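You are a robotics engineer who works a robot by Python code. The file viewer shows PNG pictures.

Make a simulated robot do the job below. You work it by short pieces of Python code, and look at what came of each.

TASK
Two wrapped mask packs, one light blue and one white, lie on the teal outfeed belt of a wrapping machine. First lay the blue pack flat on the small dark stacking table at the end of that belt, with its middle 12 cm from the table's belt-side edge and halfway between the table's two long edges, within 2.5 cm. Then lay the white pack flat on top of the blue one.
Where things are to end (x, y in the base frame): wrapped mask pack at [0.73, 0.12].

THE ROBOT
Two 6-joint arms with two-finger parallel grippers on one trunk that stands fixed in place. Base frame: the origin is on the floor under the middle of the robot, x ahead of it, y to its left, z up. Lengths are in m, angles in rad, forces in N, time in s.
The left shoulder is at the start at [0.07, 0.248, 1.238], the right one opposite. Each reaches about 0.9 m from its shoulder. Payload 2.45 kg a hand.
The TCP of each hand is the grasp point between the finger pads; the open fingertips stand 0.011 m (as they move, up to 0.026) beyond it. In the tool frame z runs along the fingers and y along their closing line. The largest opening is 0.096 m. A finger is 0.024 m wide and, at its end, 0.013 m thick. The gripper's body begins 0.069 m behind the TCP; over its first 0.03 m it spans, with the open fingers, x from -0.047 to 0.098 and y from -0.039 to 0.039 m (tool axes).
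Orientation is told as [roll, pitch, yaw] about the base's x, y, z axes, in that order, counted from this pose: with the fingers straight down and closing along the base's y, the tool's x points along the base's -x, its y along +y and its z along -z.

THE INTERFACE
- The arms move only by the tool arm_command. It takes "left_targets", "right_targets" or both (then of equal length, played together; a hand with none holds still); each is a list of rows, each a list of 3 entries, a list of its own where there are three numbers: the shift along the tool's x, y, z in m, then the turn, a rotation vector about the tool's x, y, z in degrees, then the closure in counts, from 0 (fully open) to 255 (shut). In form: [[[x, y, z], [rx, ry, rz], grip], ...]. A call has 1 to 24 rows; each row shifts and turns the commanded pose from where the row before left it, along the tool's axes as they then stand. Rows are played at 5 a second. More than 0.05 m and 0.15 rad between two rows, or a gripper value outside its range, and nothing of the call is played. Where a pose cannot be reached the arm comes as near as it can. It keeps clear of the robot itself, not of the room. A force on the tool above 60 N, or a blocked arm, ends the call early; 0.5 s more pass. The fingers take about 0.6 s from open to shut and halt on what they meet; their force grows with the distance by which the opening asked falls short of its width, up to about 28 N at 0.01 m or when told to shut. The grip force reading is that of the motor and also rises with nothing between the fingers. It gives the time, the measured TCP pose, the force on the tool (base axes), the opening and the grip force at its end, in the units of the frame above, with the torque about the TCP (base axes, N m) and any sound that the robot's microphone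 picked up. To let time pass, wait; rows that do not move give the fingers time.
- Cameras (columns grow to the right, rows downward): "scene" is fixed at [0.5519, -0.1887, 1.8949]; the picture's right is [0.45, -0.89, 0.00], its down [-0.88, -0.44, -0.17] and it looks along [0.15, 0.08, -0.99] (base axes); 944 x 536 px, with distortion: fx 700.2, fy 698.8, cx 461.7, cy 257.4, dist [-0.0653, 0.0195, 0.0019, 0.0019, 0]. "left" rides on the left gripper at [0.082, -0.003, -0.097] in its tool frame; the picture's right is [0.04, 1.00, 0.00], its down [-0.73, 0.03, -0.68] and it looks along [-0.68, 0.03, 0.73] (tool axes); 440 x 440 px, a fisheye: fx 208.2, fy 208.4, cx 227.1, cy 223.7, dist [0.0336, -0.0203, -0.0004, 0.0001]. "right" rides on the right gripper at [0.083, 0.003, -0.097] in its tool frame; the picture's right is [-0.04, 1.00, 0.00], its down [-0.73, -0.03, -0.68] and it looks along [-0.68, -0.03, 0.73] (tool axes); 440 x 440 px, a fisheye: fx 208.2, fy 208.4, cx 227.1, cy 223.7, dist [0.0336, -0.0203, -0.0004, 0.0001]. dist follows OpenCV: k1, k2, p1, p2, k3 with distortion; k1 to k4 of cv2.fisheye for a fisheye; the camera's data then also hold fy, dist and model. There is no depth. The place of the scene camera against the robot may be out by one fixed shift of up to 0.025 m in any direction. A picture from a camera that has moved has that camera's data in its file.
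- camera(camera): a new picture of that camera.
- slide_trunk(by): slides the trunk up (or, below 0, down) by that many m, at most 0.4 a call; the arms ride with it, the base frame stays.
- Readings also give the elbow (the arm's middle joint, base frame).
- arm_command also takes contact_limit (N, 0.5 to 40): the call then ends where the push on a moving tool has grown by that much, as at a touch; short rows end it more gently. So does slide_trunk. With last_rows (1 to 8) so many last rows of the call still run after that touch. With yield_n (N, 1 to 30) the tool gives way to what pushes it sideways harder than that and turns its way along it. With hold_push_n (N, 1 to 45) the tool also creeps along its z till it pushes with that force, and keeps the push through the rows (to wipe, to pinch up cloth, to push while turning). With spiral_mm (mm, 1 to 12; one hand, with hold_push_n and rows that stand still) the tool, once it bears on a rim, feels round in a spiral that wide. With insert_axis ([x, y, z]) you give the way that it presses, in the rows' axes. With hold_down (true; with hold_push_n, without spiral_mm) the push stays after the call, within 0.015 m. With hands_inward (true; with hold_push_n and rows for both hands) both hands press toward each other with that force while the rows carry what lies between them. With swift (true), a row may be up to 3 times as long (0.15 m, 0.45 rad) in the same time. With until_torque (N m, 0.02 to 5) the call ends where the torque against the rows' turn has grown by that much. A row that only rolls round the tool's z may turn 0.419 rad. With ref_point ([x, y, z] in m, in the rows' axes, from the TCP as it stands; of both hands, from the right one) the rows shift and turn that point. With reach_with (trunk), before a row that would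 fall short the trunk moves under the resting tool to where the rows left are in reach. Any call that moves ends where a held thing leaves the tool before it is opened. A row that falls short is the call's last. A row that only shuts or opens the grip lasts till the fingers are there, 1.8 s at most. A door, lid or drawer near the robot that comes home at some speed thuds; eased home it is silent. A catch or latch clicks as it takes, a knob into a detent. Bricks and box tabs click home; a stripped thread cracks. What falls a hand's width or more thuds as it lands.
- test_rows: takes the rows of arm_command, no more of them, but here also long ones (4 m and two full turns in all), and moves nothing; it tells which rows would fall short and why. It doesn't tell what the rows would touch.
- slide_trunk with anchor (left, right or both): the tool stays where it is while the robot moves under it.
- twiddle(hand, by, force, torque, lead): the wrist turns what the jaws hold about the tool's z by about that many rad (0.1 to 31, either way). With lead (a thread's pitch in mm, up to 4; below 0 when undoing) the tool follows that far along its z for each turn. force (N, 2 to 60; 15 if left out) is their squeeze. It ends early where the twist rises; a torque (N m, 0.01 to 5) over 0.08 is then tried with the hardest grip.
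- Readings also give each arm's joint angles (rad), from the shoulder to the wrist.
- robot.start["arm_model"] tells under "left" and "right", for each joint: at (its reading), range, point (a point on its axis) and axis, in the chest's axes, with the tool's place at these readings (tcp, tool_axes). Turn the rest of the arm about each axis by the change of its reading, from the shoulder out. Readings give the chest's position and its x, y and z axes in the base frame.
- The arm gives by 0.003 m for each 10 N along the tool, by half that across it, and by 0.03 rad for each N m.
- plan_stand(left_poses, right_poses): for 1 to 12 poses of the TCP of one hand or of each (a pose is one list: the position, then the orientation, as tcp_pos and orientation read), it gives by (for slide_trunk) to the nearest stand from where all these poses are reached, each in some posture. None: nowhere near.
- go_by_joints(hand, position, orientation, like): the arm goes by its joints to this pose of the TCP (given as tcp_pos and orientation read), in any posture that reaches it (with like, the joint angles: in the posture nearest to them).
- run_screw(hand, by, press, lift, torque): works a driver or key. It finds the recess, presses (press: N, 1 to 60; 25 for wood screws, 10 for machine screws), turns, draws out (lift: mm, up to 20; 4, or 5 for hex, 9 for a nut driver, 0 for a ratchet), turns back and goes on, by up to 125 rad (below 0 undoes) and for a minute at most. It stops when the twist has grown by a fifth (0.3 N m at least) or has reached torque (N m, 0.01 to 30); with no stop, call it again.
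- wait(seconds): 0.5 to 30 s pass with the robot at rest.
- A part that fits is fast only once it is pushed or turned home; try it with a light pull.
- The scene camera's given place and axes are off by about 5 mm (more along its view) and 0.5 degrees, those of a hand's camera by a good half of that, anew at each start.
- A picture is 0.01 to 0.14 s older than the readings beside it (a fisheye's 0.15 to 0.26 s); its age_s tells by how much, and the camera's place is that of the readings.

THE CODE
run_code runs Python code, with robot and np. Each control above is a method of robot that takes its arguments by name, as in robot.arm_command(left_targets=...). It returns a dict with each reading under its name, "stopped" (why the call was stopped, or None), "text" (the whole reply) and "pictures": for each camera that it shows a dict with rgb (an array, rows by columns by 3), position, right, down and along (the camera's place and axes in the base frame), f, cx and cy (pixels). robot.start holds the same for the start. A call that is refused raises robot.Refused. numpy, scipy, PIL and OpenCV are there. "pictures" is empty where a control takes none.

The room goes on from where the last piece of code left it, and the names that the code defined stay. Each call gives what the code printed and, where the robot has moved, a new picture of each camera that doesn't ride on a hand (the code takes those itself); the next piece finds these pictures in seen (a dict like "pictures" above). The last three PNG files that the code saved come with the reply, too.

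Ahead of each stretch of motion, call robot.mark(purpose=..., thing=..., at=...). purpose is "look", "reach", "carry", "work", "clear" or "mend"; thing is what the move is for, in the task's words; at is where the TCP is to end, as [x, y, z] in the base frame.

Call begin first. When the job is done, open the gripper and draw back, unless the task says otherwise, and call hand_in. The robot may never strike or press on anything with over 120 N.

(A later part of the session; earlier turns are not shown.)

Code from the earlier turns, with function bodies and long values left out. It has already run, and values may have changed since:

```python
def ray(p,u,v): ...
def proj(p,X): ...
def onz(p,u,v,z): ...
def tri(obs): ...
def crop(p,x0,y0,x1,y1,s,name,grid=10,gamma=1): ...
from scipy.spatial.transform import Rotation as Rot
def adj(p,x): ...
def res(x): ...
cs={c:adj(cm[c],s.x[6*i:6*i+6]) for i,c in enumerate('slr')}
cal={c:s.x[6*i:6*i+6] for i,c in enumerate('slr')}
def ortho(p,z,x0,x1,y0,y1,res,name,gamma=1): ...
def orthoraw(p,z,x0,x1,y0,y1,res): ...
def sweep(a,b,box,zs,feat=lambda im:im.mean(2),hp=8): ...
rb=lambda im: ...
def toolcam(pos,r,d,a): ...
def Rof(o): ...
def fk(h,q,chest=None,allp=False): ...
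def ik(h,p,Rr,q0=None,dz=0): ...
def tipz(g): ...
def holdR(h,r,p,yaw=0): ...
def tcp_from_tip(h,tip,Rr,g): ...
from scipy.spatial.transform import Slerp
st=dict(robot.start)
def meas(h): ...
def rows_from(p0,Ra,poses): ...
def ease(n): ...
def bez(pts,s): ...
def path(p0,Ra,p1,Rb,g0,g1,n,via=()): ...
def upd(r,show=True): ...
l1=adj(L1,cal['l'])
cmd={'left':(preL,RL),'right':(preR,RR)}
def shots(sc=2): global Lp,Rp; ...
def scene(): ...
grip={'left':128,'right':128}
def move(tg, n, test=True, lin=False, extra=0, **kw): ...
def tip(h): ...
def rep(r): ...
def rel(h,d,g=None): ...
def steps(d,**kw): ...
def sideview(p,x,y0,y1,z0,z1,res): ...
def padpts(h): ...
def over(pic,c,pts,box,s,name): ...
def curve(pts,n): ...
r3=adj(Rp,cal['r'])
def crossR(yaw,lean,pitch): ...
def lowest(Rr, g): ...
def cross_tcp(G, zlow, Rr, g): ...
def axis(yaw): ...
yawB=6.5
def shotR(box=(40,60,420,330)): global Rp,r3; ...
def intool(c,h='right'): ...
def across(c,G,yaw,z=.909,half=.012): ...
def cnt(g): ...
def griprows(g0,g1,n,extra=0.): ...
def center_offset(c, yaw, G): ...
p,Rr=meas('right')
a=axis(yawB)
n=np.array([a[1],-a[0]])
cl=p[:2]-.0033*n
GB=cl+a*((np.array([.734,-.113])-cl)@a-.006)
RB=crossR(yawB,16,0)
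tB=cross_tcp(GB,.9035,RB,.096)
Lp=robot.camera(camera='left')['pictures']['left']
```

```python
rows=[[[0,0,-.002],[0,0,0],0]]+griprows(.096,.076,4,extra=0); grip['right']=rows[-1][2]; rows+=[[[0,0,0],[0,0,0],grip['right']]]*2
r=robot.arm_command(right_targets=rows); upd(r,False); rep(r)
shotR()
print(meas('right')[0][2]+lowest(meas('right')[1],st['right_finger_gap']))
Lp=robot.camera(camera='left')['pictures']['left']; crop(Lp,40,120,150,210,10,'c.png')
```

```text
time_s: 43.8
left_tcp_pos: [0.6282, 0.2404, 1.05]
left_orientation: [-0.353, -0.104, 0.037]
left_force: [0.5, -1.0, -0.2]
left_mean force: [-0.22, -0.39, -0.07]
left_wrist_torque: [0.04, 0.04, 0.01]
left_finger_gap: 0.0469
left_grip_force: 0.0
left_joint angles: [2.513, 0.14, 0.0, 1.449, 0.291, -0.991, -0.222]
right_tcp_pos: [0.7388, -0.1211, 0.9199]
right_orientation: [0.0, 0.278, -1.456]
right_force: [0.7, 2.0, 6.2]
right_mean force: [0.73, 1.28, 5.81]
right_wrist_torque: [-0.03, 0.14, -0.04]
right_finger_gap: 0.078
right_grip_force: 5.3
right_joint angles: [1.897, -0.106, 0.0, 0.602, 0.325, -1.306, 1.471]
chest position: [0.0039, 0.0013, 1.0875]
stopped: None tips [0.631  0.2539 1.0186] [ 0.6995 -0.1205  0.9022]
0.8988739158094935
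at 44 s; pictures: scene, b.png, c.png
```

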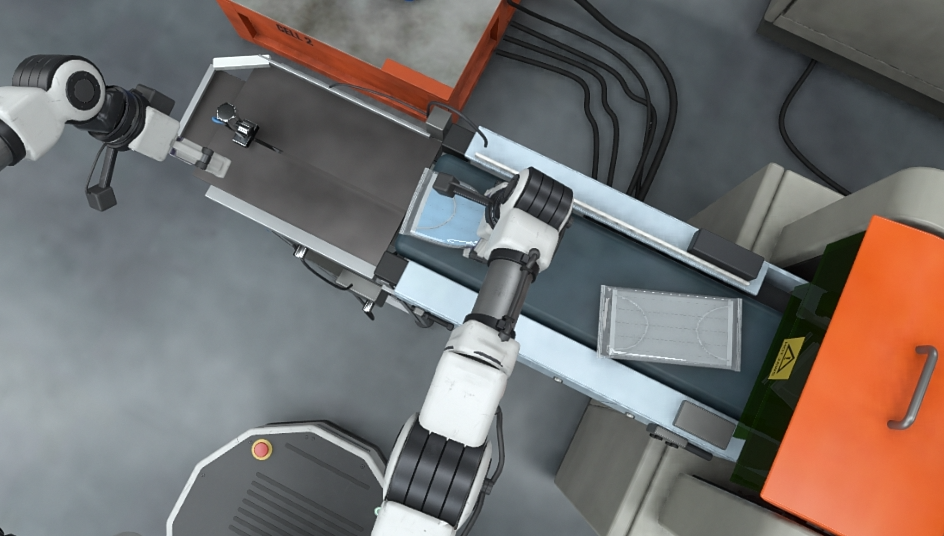

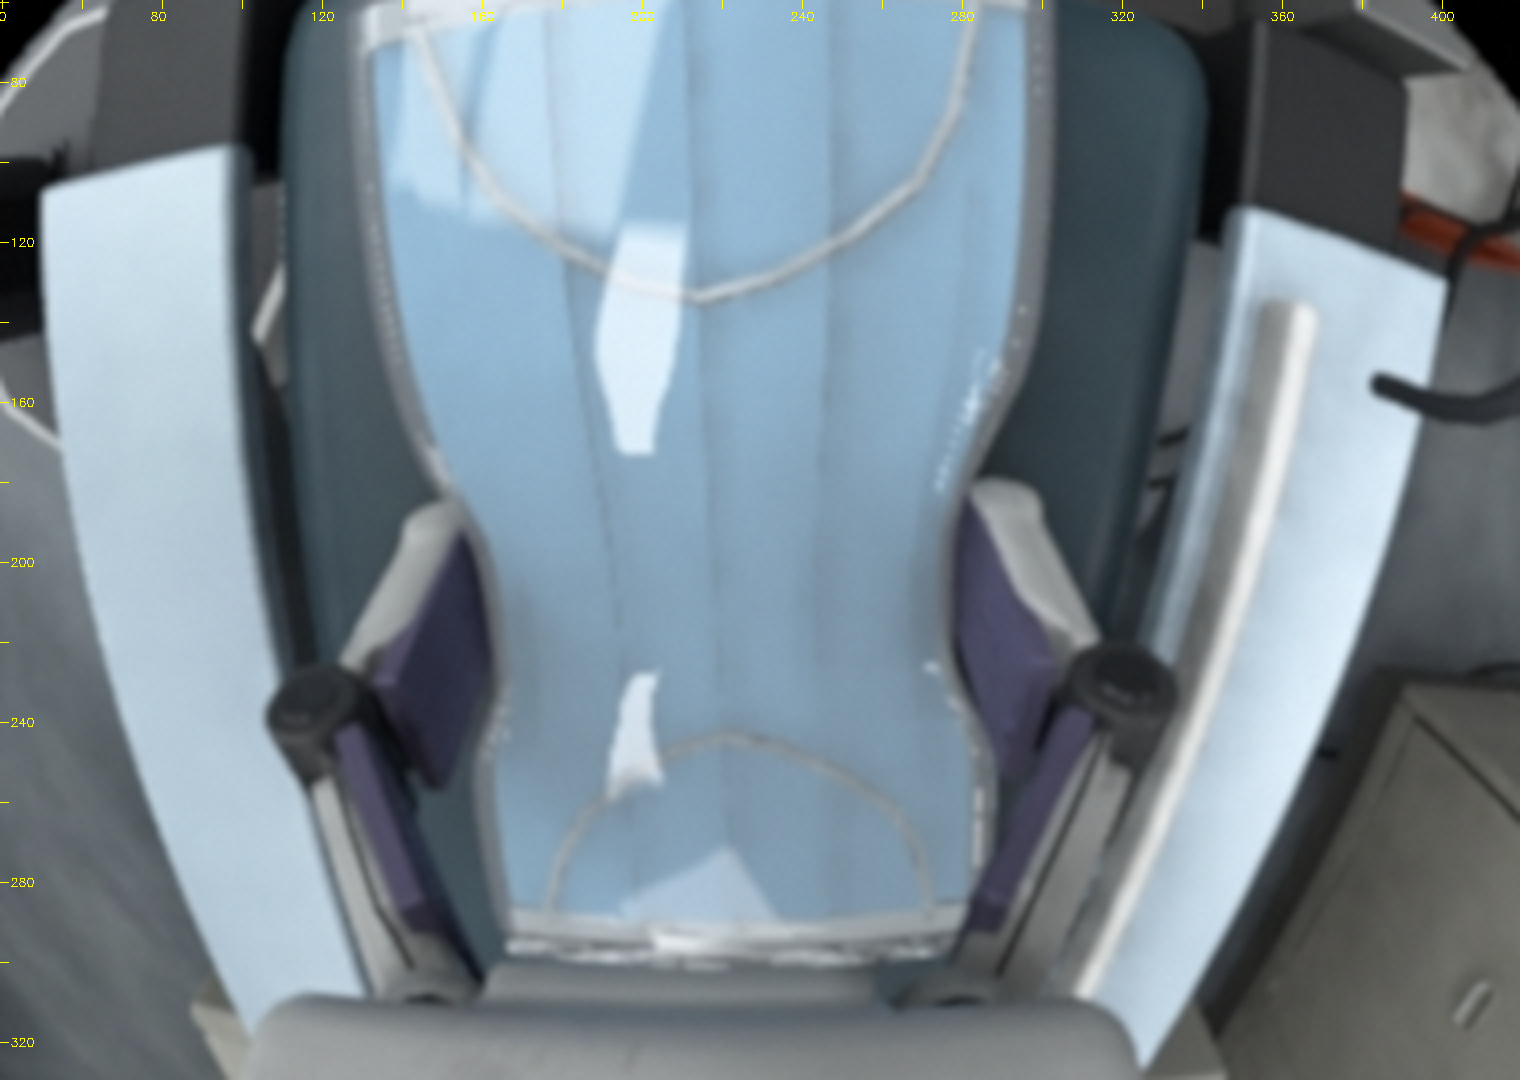

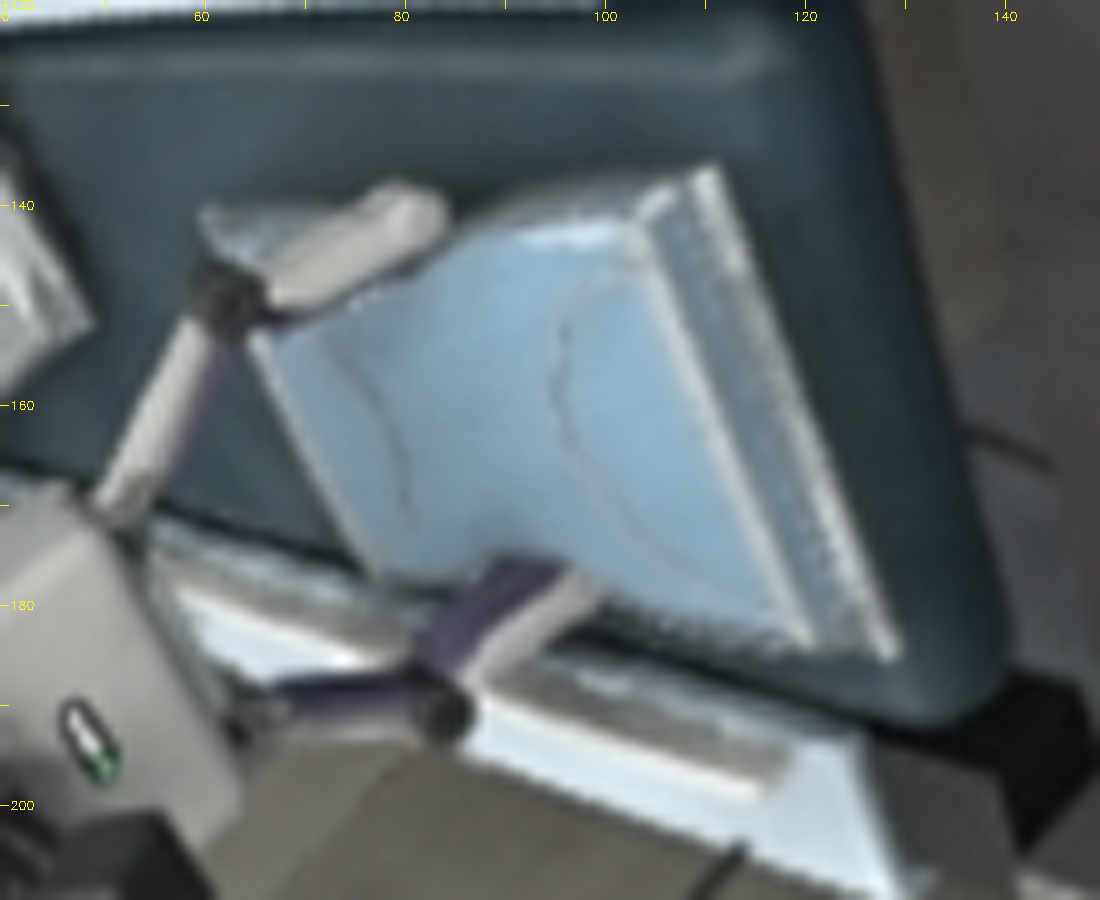

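```python
RP=crossR(0,26,5); tP=cross_tcp(np.array([.727,.115-.007]),.866,RP,.078); print(tP)
robot.mark(purpose='carry',thing='light blue mask pack',at=[float(x) for x in tP])
r=steps({'right':curve([[0,0,.028],[-.002,.012,.040]],6)})
shotR()
Lp=robot.camera(camera='left')['pictures']['left']; crop(Lp,20,110,180,250,7,'a.png')
```

```text
[0.7256 0.1003 0.8917]
time_s: 45.3
left_tcp_pos: [0.6286, 0.2399, 1.0499]
left_orientation: [-0.353, -0.102, 0.037]
left_force: [-0.9, 0.5, 0.6]
left_wrist_torque: [-0.02, 0.02, 0.0]
left_finger_gap: 0.0469
left_grip_force: 0.0
left_joint angles: [2.515, 0.14, 0.0, 1.45, 0.291, -0.991, -0.222]
right_tcp_pos: [0.7373, -0.1102, 0.958]
right_orientation: [-0.002, 0.279, -1.459]
right_force: [-0.8, 0.2, -0.7]
right_wrist_torque: [-0.01, -0.01, 0.0]
right_finger_gap: 0.0772
right_grip_force: 1.9
right_joint angles: [1.937, -0.122, 0.0, 0.564, 0.328, -1.377, 1.506]
chest position: [0.0053, 0.0005, 1.086]
stopped: None tips [0.6313 0.2534 1.0185] [ 0.6983 -0.1094  0.9401]
at 46 s; pictures: scene, b.png, a.png
```

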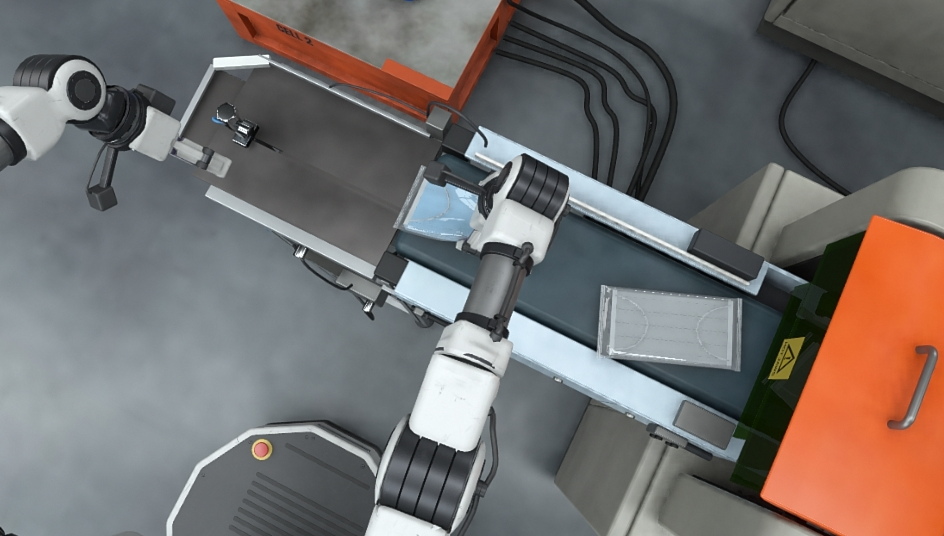

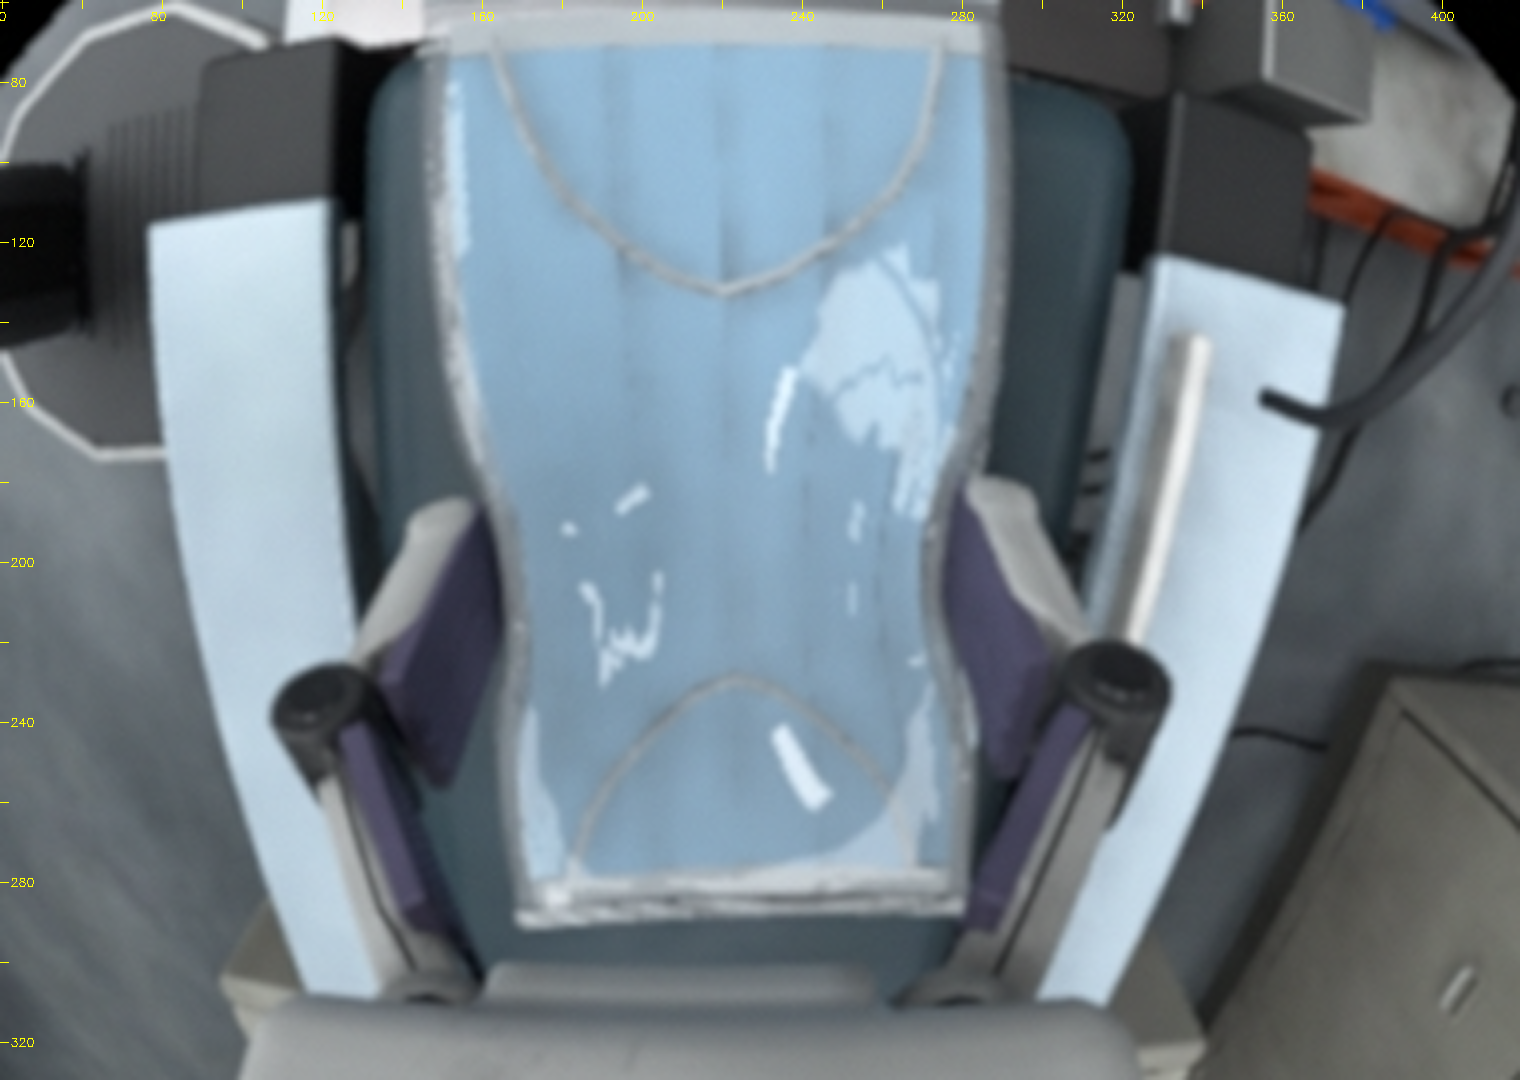

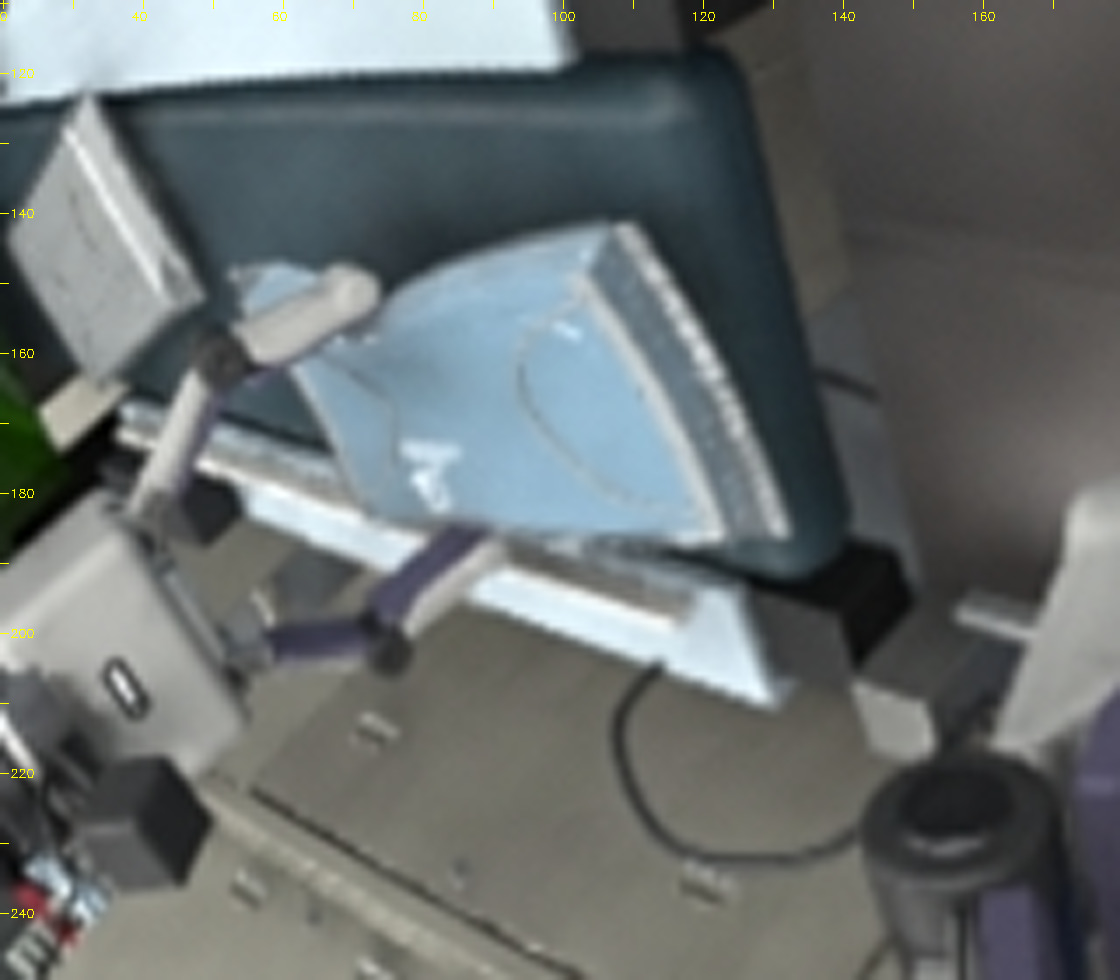

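```python
p0,Ra=meas('right'); end=tP+[0,0,.019]
pts=[p0,p0+[-.003,.09,.008],np.r_[end[:2]+[0,-.012],p0[2]+.012],np.r_[end[:2],p0[2]+.012],np.r_[end[:2],p0[2]-.005],end]
ss=np.linspace(0,1,400); B=np.array([bez(pts,s) for s in ss]); Ls=np.r_[0,np.cumsum(np.linalg.norm(np.diff(B,axis=0),axis=1))]
sl=Slerp([0,1],Rot.from_matrix([Ra,RP])); ps=[]
for e in ease(13):
    p=bez(pts,np.interp(e*Ls[-1],Ls,ss)); f=np.clip((p[1]-p0[1])/(end[1]-p0[1]),0,1); ps.append((p,sl(f**1.5).as_matrix(),grip['right']))
rows=rows_from(p0,Ra,ps); t=robot.test_rows(right_targets=rows)['text']; print(t)
if 'every row is in reach' in t:
    r=robot.arm_command(right_targets=rows); upd(r,False); rep(r); cmd['right']=(meas('right')[0],RP)
    shotR(); Lp=robot.camera(camera='left')['pictures']['left']; crop(Lp,80,90,280,250,6,'a.png')
print(np.array([p[0] for p in ps]))
```

```text
every row is in reach
time_s: 49.7
left_tcp_pos: [0.6285, 0.2402, 1.0498]
left_orientation: [-0.353, -0.102, 0.037]
left_force: [0.4, -0.6, 0.4]
left_wrist_torque: [0.0, -0.02, 0.02]
left_finger_gap: 0.0469
left_grip_force: 0.0
left_joint angles: [2.515, 0.14, 0.0, 1.45, 0.291, -0.991, -0.222]
right_tcp_pos: [0.7261, 0.0995, 0.914]
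right_orientation: [0.099, 0.451, -1.526]
right_force: [0.0, 0.5, -0.5]
right_wrist_torque: [-0.02, 0.01, 0.0]
right_finger_gap: 0.0767
right_grip_force: 2.1
right_joint angles: [1.812, -0.393, 0.0, 0.445, 0.529, -1.131, 1.766]
chest position: [0.0054, 0.0016, 1.0873]
stopped: None tips [0.6312 0.2537 1.0184] [0.6894 0.1077 0.8937]
[[ 0.7372 -0.106   0.9584]
 [ 0.7367 -0.0942  0.9594]
 [ 0.7359 -0.0762  0.9608]
 [ 0.7348 -0.0534  0.9623]
 [ 0.7334 -0.0271  0.9639]
 [ 0.7317  0.0012  0.9653]
 [ 0.7299  0.0303  0.9662]
 [ 0.7281  0.0586  0.9657]
 [ 0.7265  0.0844  0.9613]
 [ 0.7257  0.0986  0.9447]
 [ 0.7256  0.1002  0.9268]
 [ 0.7256  0.1003  0.9149]
 [ 0.7256  0.1003  0.9107]]
at 50 s; pictures: scene, b.png, a.png
```

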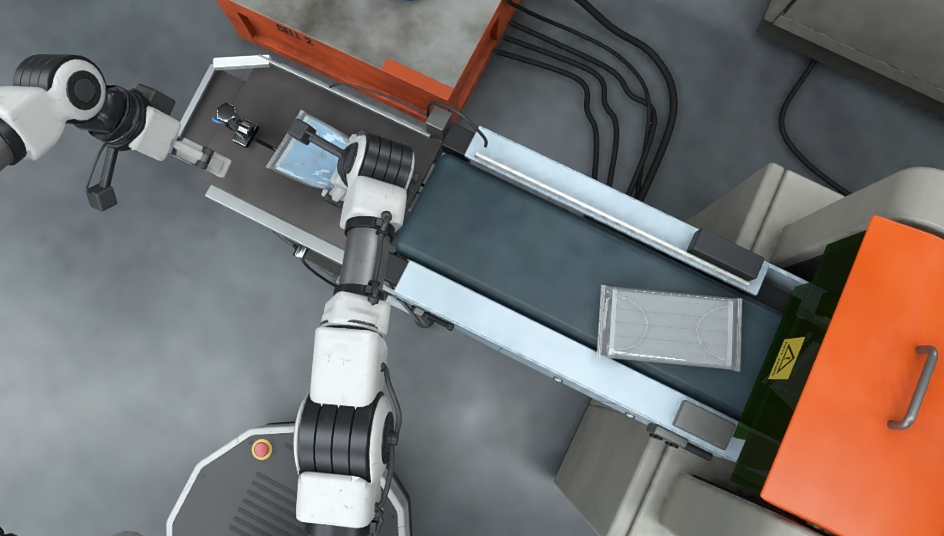

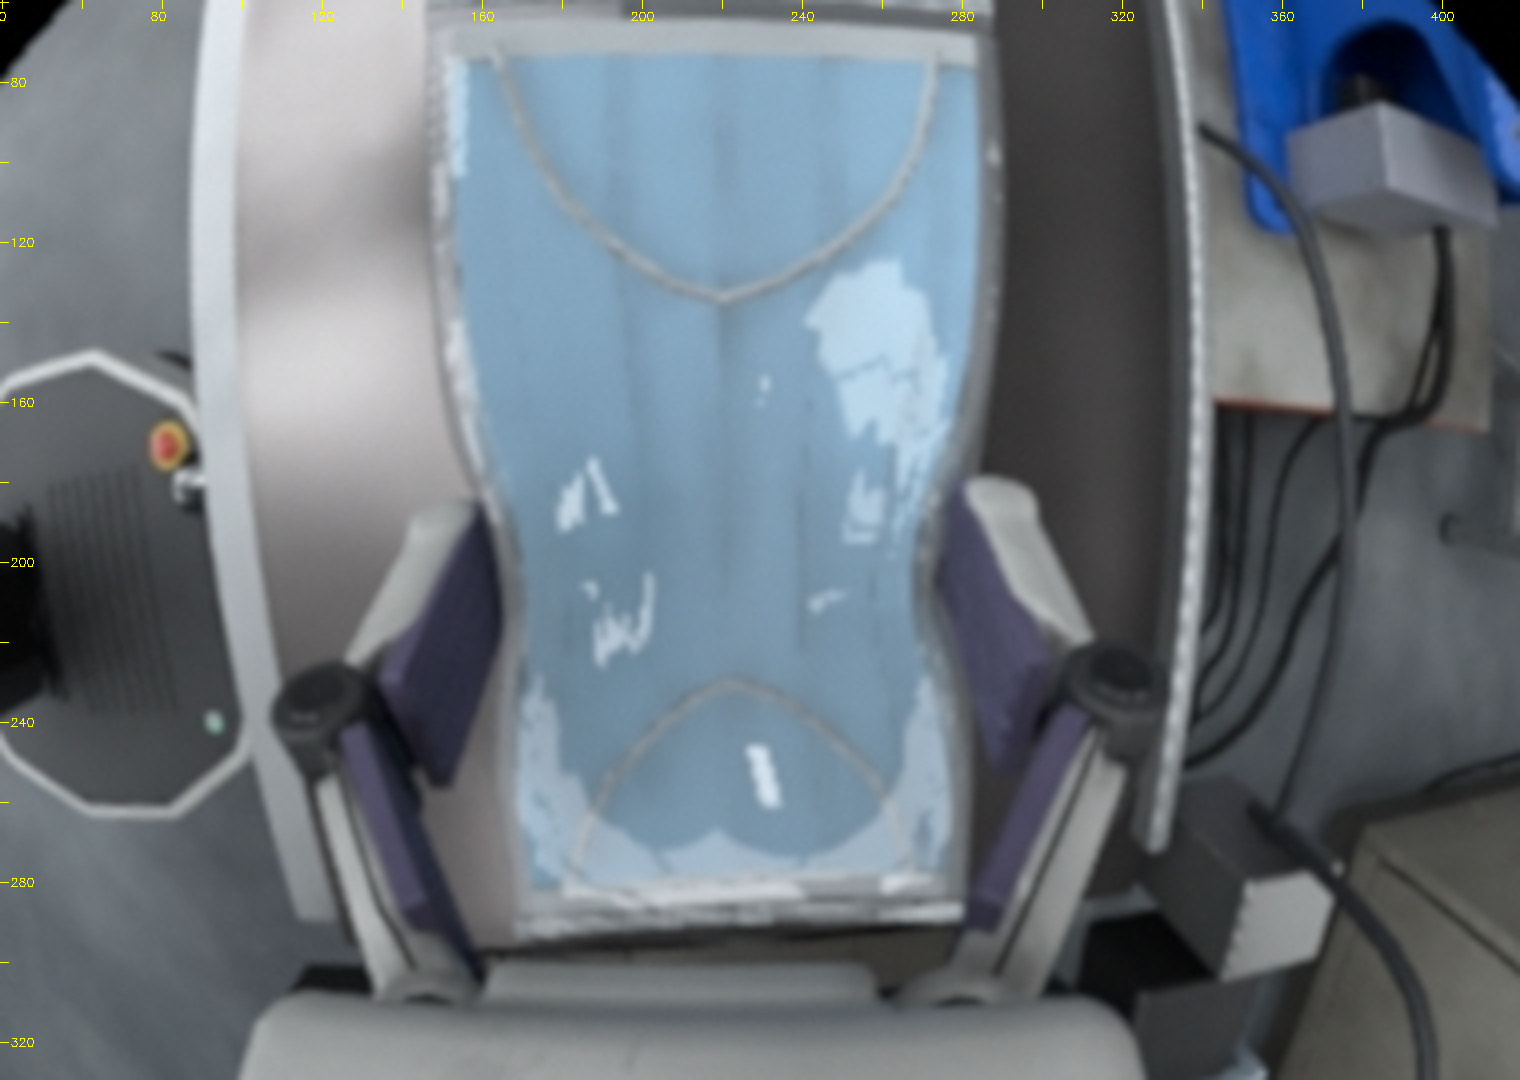

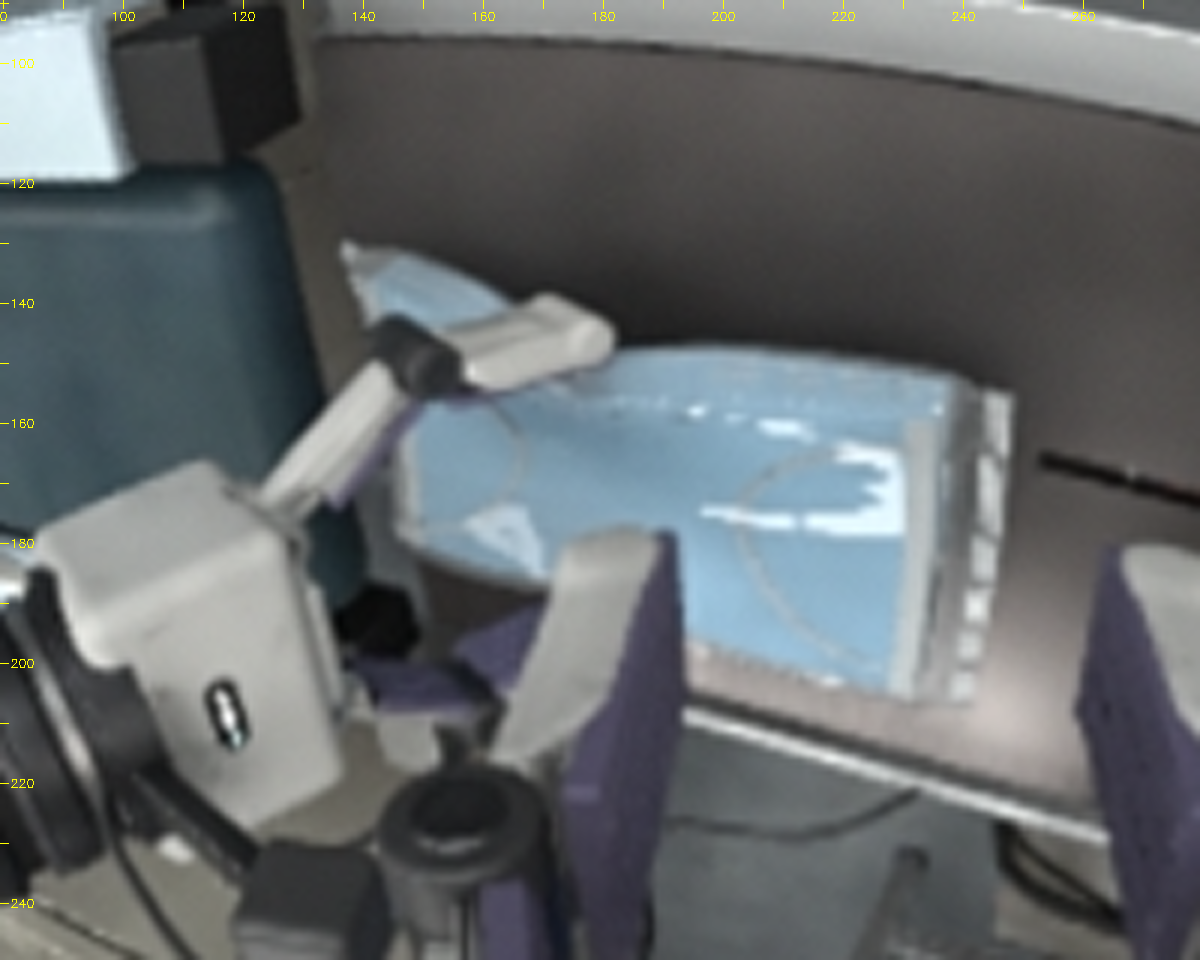

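```python
l3=adj(Lp,cal['l']); s3=adj(seen['scene'],cal['s'])
print('near-',tri([(l3,136.5,129.5),(r3,168,294.5)]))
print('near+',tri([(l3,248.5,155),(s3,266,167)]),'far+',tri([(l3,241,206.5),(s3,301,109)]))
print('loop+',tri([(l3,202.8,176),(r3,220,133.5)]),'loop-',tri([(l3,167,165),(r3,222,229.5)]))
print('slot',tri([(cs['l'],275.5,146.8),(l1,294.5,184.3),(l3,252.5,166)]))
print('corner-',tri([(cs['l'],169.6,99.3),(l1,143,120),(l3,131.5,96.5)]))
for z in(.85,.855,.86,.865): print(z,onz(r3,160,296.5,z),onz(l3,141,143,z),onz(cs['l'],172.3,143.5,z),onz(cs['s'],403.5,213,z),'near',onz(r3,99,140,z),onz(l3,180,98.5,z))
```

```text
near- (array([0.6712, 0.0219, 0.8844]), [0.0004877517594283176, 0.00048775175942830873])
near+ (array([0.6771, 0.2143, 0.89  ]), [0.0024323179943142544, 0.0024323179943142982]) far+ (array([0.7818, 0.2122, 0.8846]), [0.0007233158393940305, 0.0007233158393940055])
loop+ (array([0.724 , 0.1509, 0.9016]), [0.001548184004056855, 0.0015481840040569201]) loop- (array([0.7219, 0.0857, 0.8987]), [0.00025854374743815056, 0.00025854374743818884])
slot (array([0.7143, 0.216 , 0.8574]), [0.002340852226966204, 0.0005194680464938647, 0.001957294954105152])
corner- (array([ 0.6194, -0.0028,  0.8581]), [0.0018782706462208277, 0.0010265248852600716, 0.000868769952302326])
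0.85 [ 0.6512 -0.0049  0.85  ] [ 0.7191 -0.0084  0.85  ] [ 0.7156 -0.0065  0.85  ] [ 0.7107 -0.0007  0.85  ] near [0.6107 0.1637 0.85  ] [0.6249 0.0908 0.85  ]
0.855 [ 0.653  -0.0012  0.855 ] [ 0.7158 -0.0035  0.855 ] [ 0.7137 -0.0052  0.855 ] [ 0.7098 -0.0016  0.855 ] near [0.6136 0.1628 0.855 ] [0.6233 0.094  0.855 ]
0.86 [0.6548 0.0024 0.86  ] [0.7126 0.0014 0.86  ] [ 0.7118 -0.0039  0.86  ] [ 0.709  -0.0025  0.86  ] near [0.6165 0.162  0.86  ] [0.6218 0.0971 0.86  ]
0.865 [0.6566 0.0061 0.865 ] [0.7094 0.0063 0.865 ] [ 0.7099 -0.0026  0.865 ] [ 0.7082 -0.0034  0.865 ] near [0.6193 0.1611 0.865 ] [0.6203 0.1002 0.865 ]
at 50 s; pictures: none, as the robot has not moved
```

```python
Rr=meas('right')[1]
rows=[[[float(x) for x in Rr.T@np.array(s)],[0,0,0],grip['right']] for s in curve([[.001,-.002,-.019]],5)]
rows+=[[[float(x) for x in Rr.T@np.array([0,.001,-.006])],[0,0,0],0]]+[[[0,0,0],[0,0,0],0]]*2
t=robot.test_rows(right_targets=rows)['text']; print(t)
r=robot.arm_command(right_targets=rows); upd(r,False); rep(r); cmd['right']=(meas('right')[0],RP); grip['right']=0
shotR(); Lp=robot.camera(camera='left')['pictures']['left']; crop(Lp,80,90,280,250,6,'a.png')
print(meas('right')[0][2]+lowest(meas('right')[1],st['right_finger_gap']))
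```

```text
every row is in reach
time_s: 52.0
left_tcp_pos: [0.6285, 0.2403, 1.0498]
left_orientation: [-0.353, -0.102, 0.037]
left_force: [0.9, 0.4, 1.2]
left_mean force: [0.0, 0.01, 0.05]
left_wrist_torque: [-0.04, -0.02, -0.01]
left_finger_gap: 0.0469
left_grip_force: 0.1
left_joint angles: [2.515, 0.14, 0.0, 1.45, 0.291, -0.991, -0.222]
right_tcp_pos: [0.7252, 0.0984, 0.8869]
right_orientation: [0.099, 0.45, -1.528]
right_force: [0.1, 1.0, -0.1]
right_mean force: [-0.16, 0.2, -0.58]
right_wrist_torque: [0.0, 0.02, 0.02]
right_finger_gap: 0.0963
right_grip_force: 0.1
right_joint angles: [1.777, -0.391, 0.0, 0.459, 0.524, -1.093, 1.745]
chest position: [0.0055, 0.0017, 1.0873]
stopped: None tips [0.6312 0.2538 1.0184] [0.6781 0.1032 0.8729]
0.8671466157650036
at 52 s; pictures: scene, b.png, a.png
```

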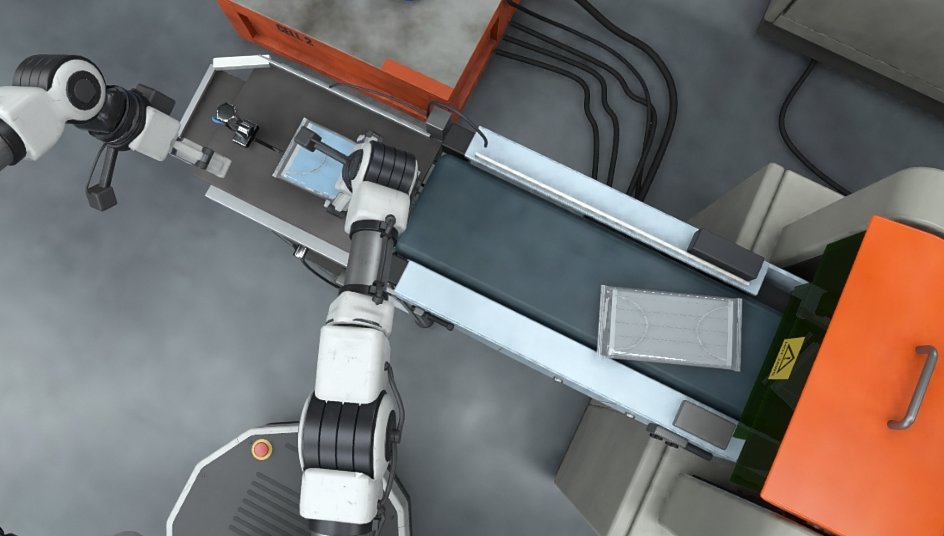

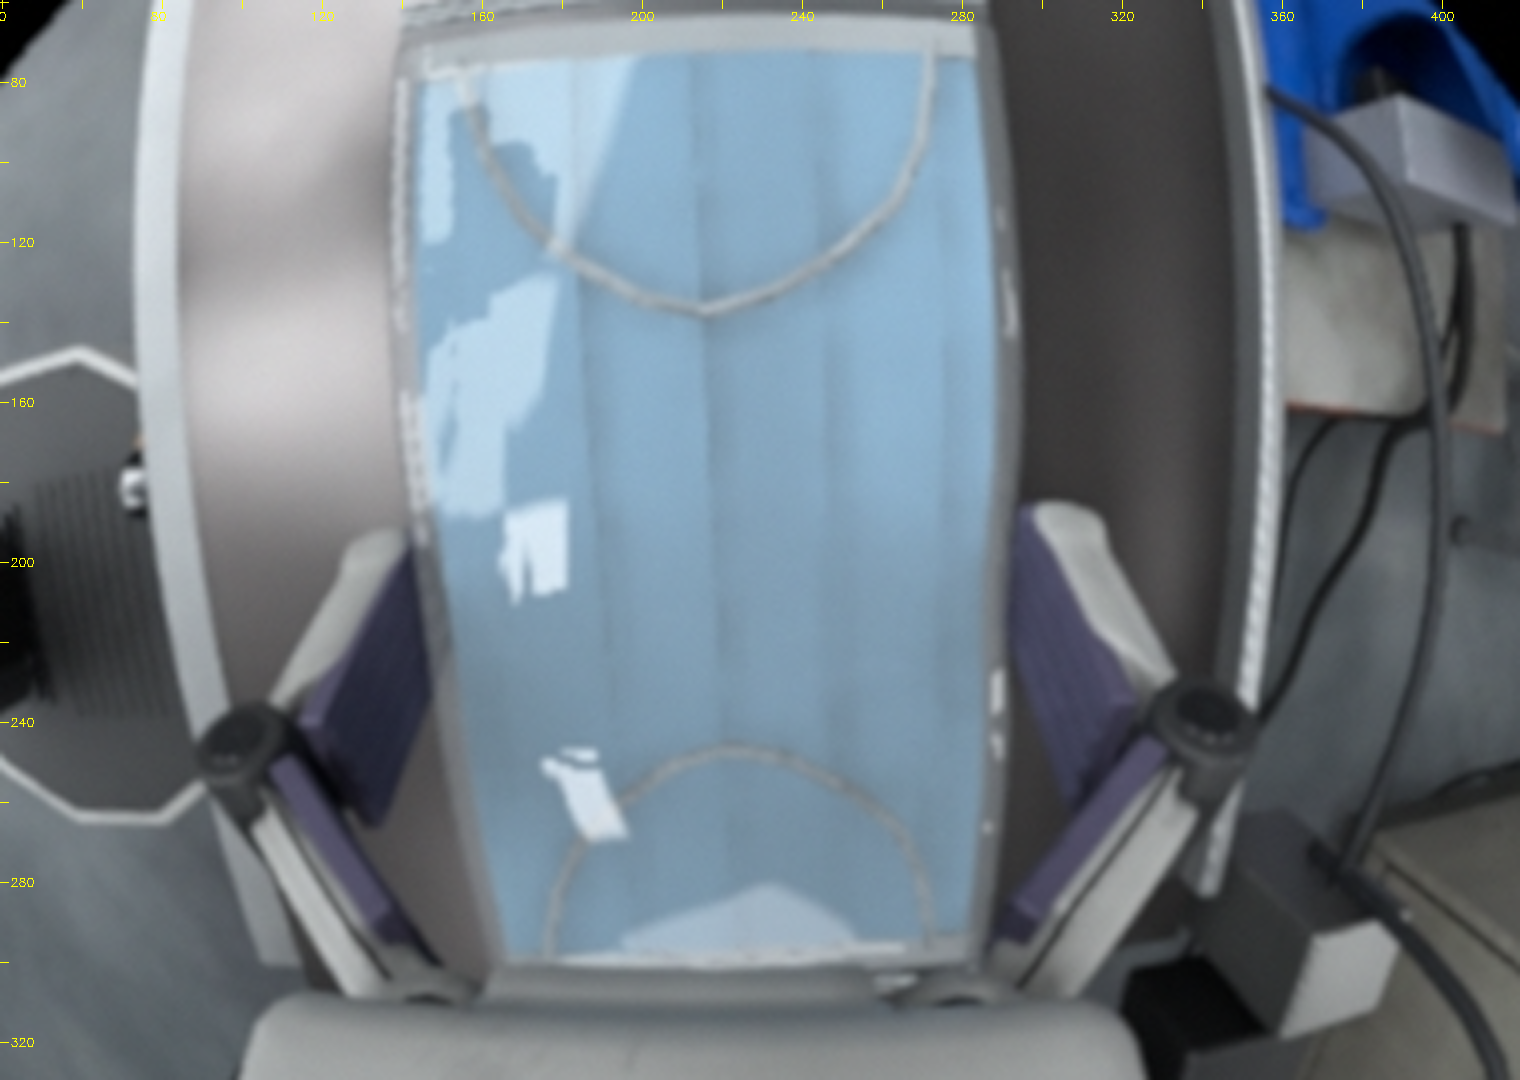

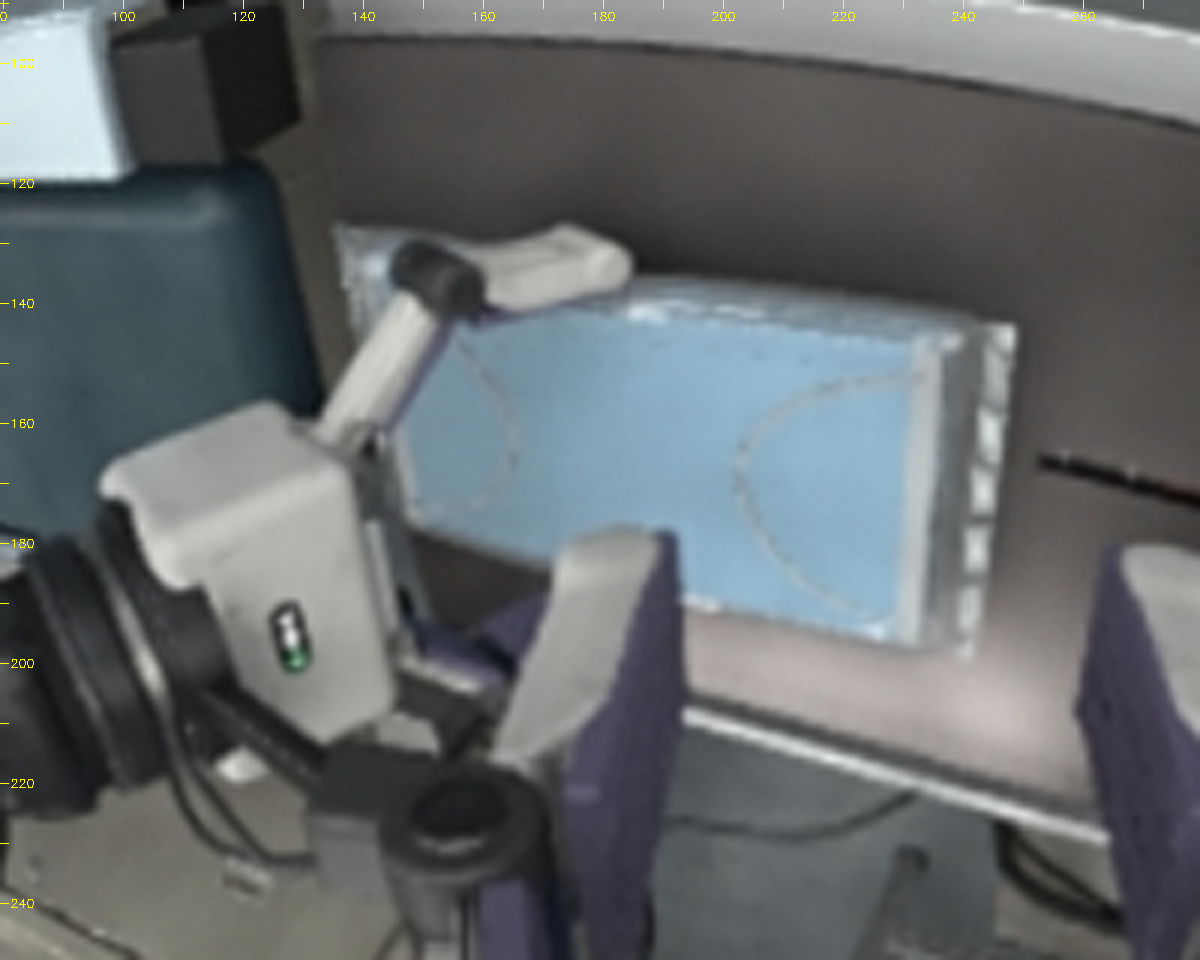

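```python
robot.mark(purpose='clear',thing='light blue mask pack',at=[.72,.09,.92])
r=steps({'right':curve([[-.001,0,.010],[-.004,-.003,.028]],7)})
shotR(); Lp=robot.camera(camera='left')['pictures']['left']; crop(Lp,80,90,280,250,6,'a.png')
```

```text
time_s: 54.5
left_tcp_pos: [0.6287, 0.2414, 1.0486]
left_orientation: [-0.353, -0.102, 0.037]
left_force: [-0.4, -1.3, -0.3]
left_wrist_torque: [0.03, 0.01, 0.02]
left_finger_gap: 0.0469
left_grip_force: 0.0
left_joint angles: [2.515, 0.14, 0.0, 1.45, 0.291, -0.991, -0.222]
right_tcp_pos: [0.7219, 0.0958, 0.914]
right_orientation: [0.098, 0.45, -1.528]
right_force: [0.0, -0.7, -0.1]
right_wrist_torque: [-0.01, 0.03, -0.01]
right_finger_gap: 0.0963
right_grip_force: 0.6
right_joint angles: [1.847, -0.391, 0.0, 0.515, 0.552, -1.107, 1.738]
chest position: [0.0057, 0.0016, 1.0873]
stopped: None tips [0.6314 0.2549 1.0172] [0.6748 0.1005 0.9   ]
at 55 s; pictures: scene, b.png, a.png
```

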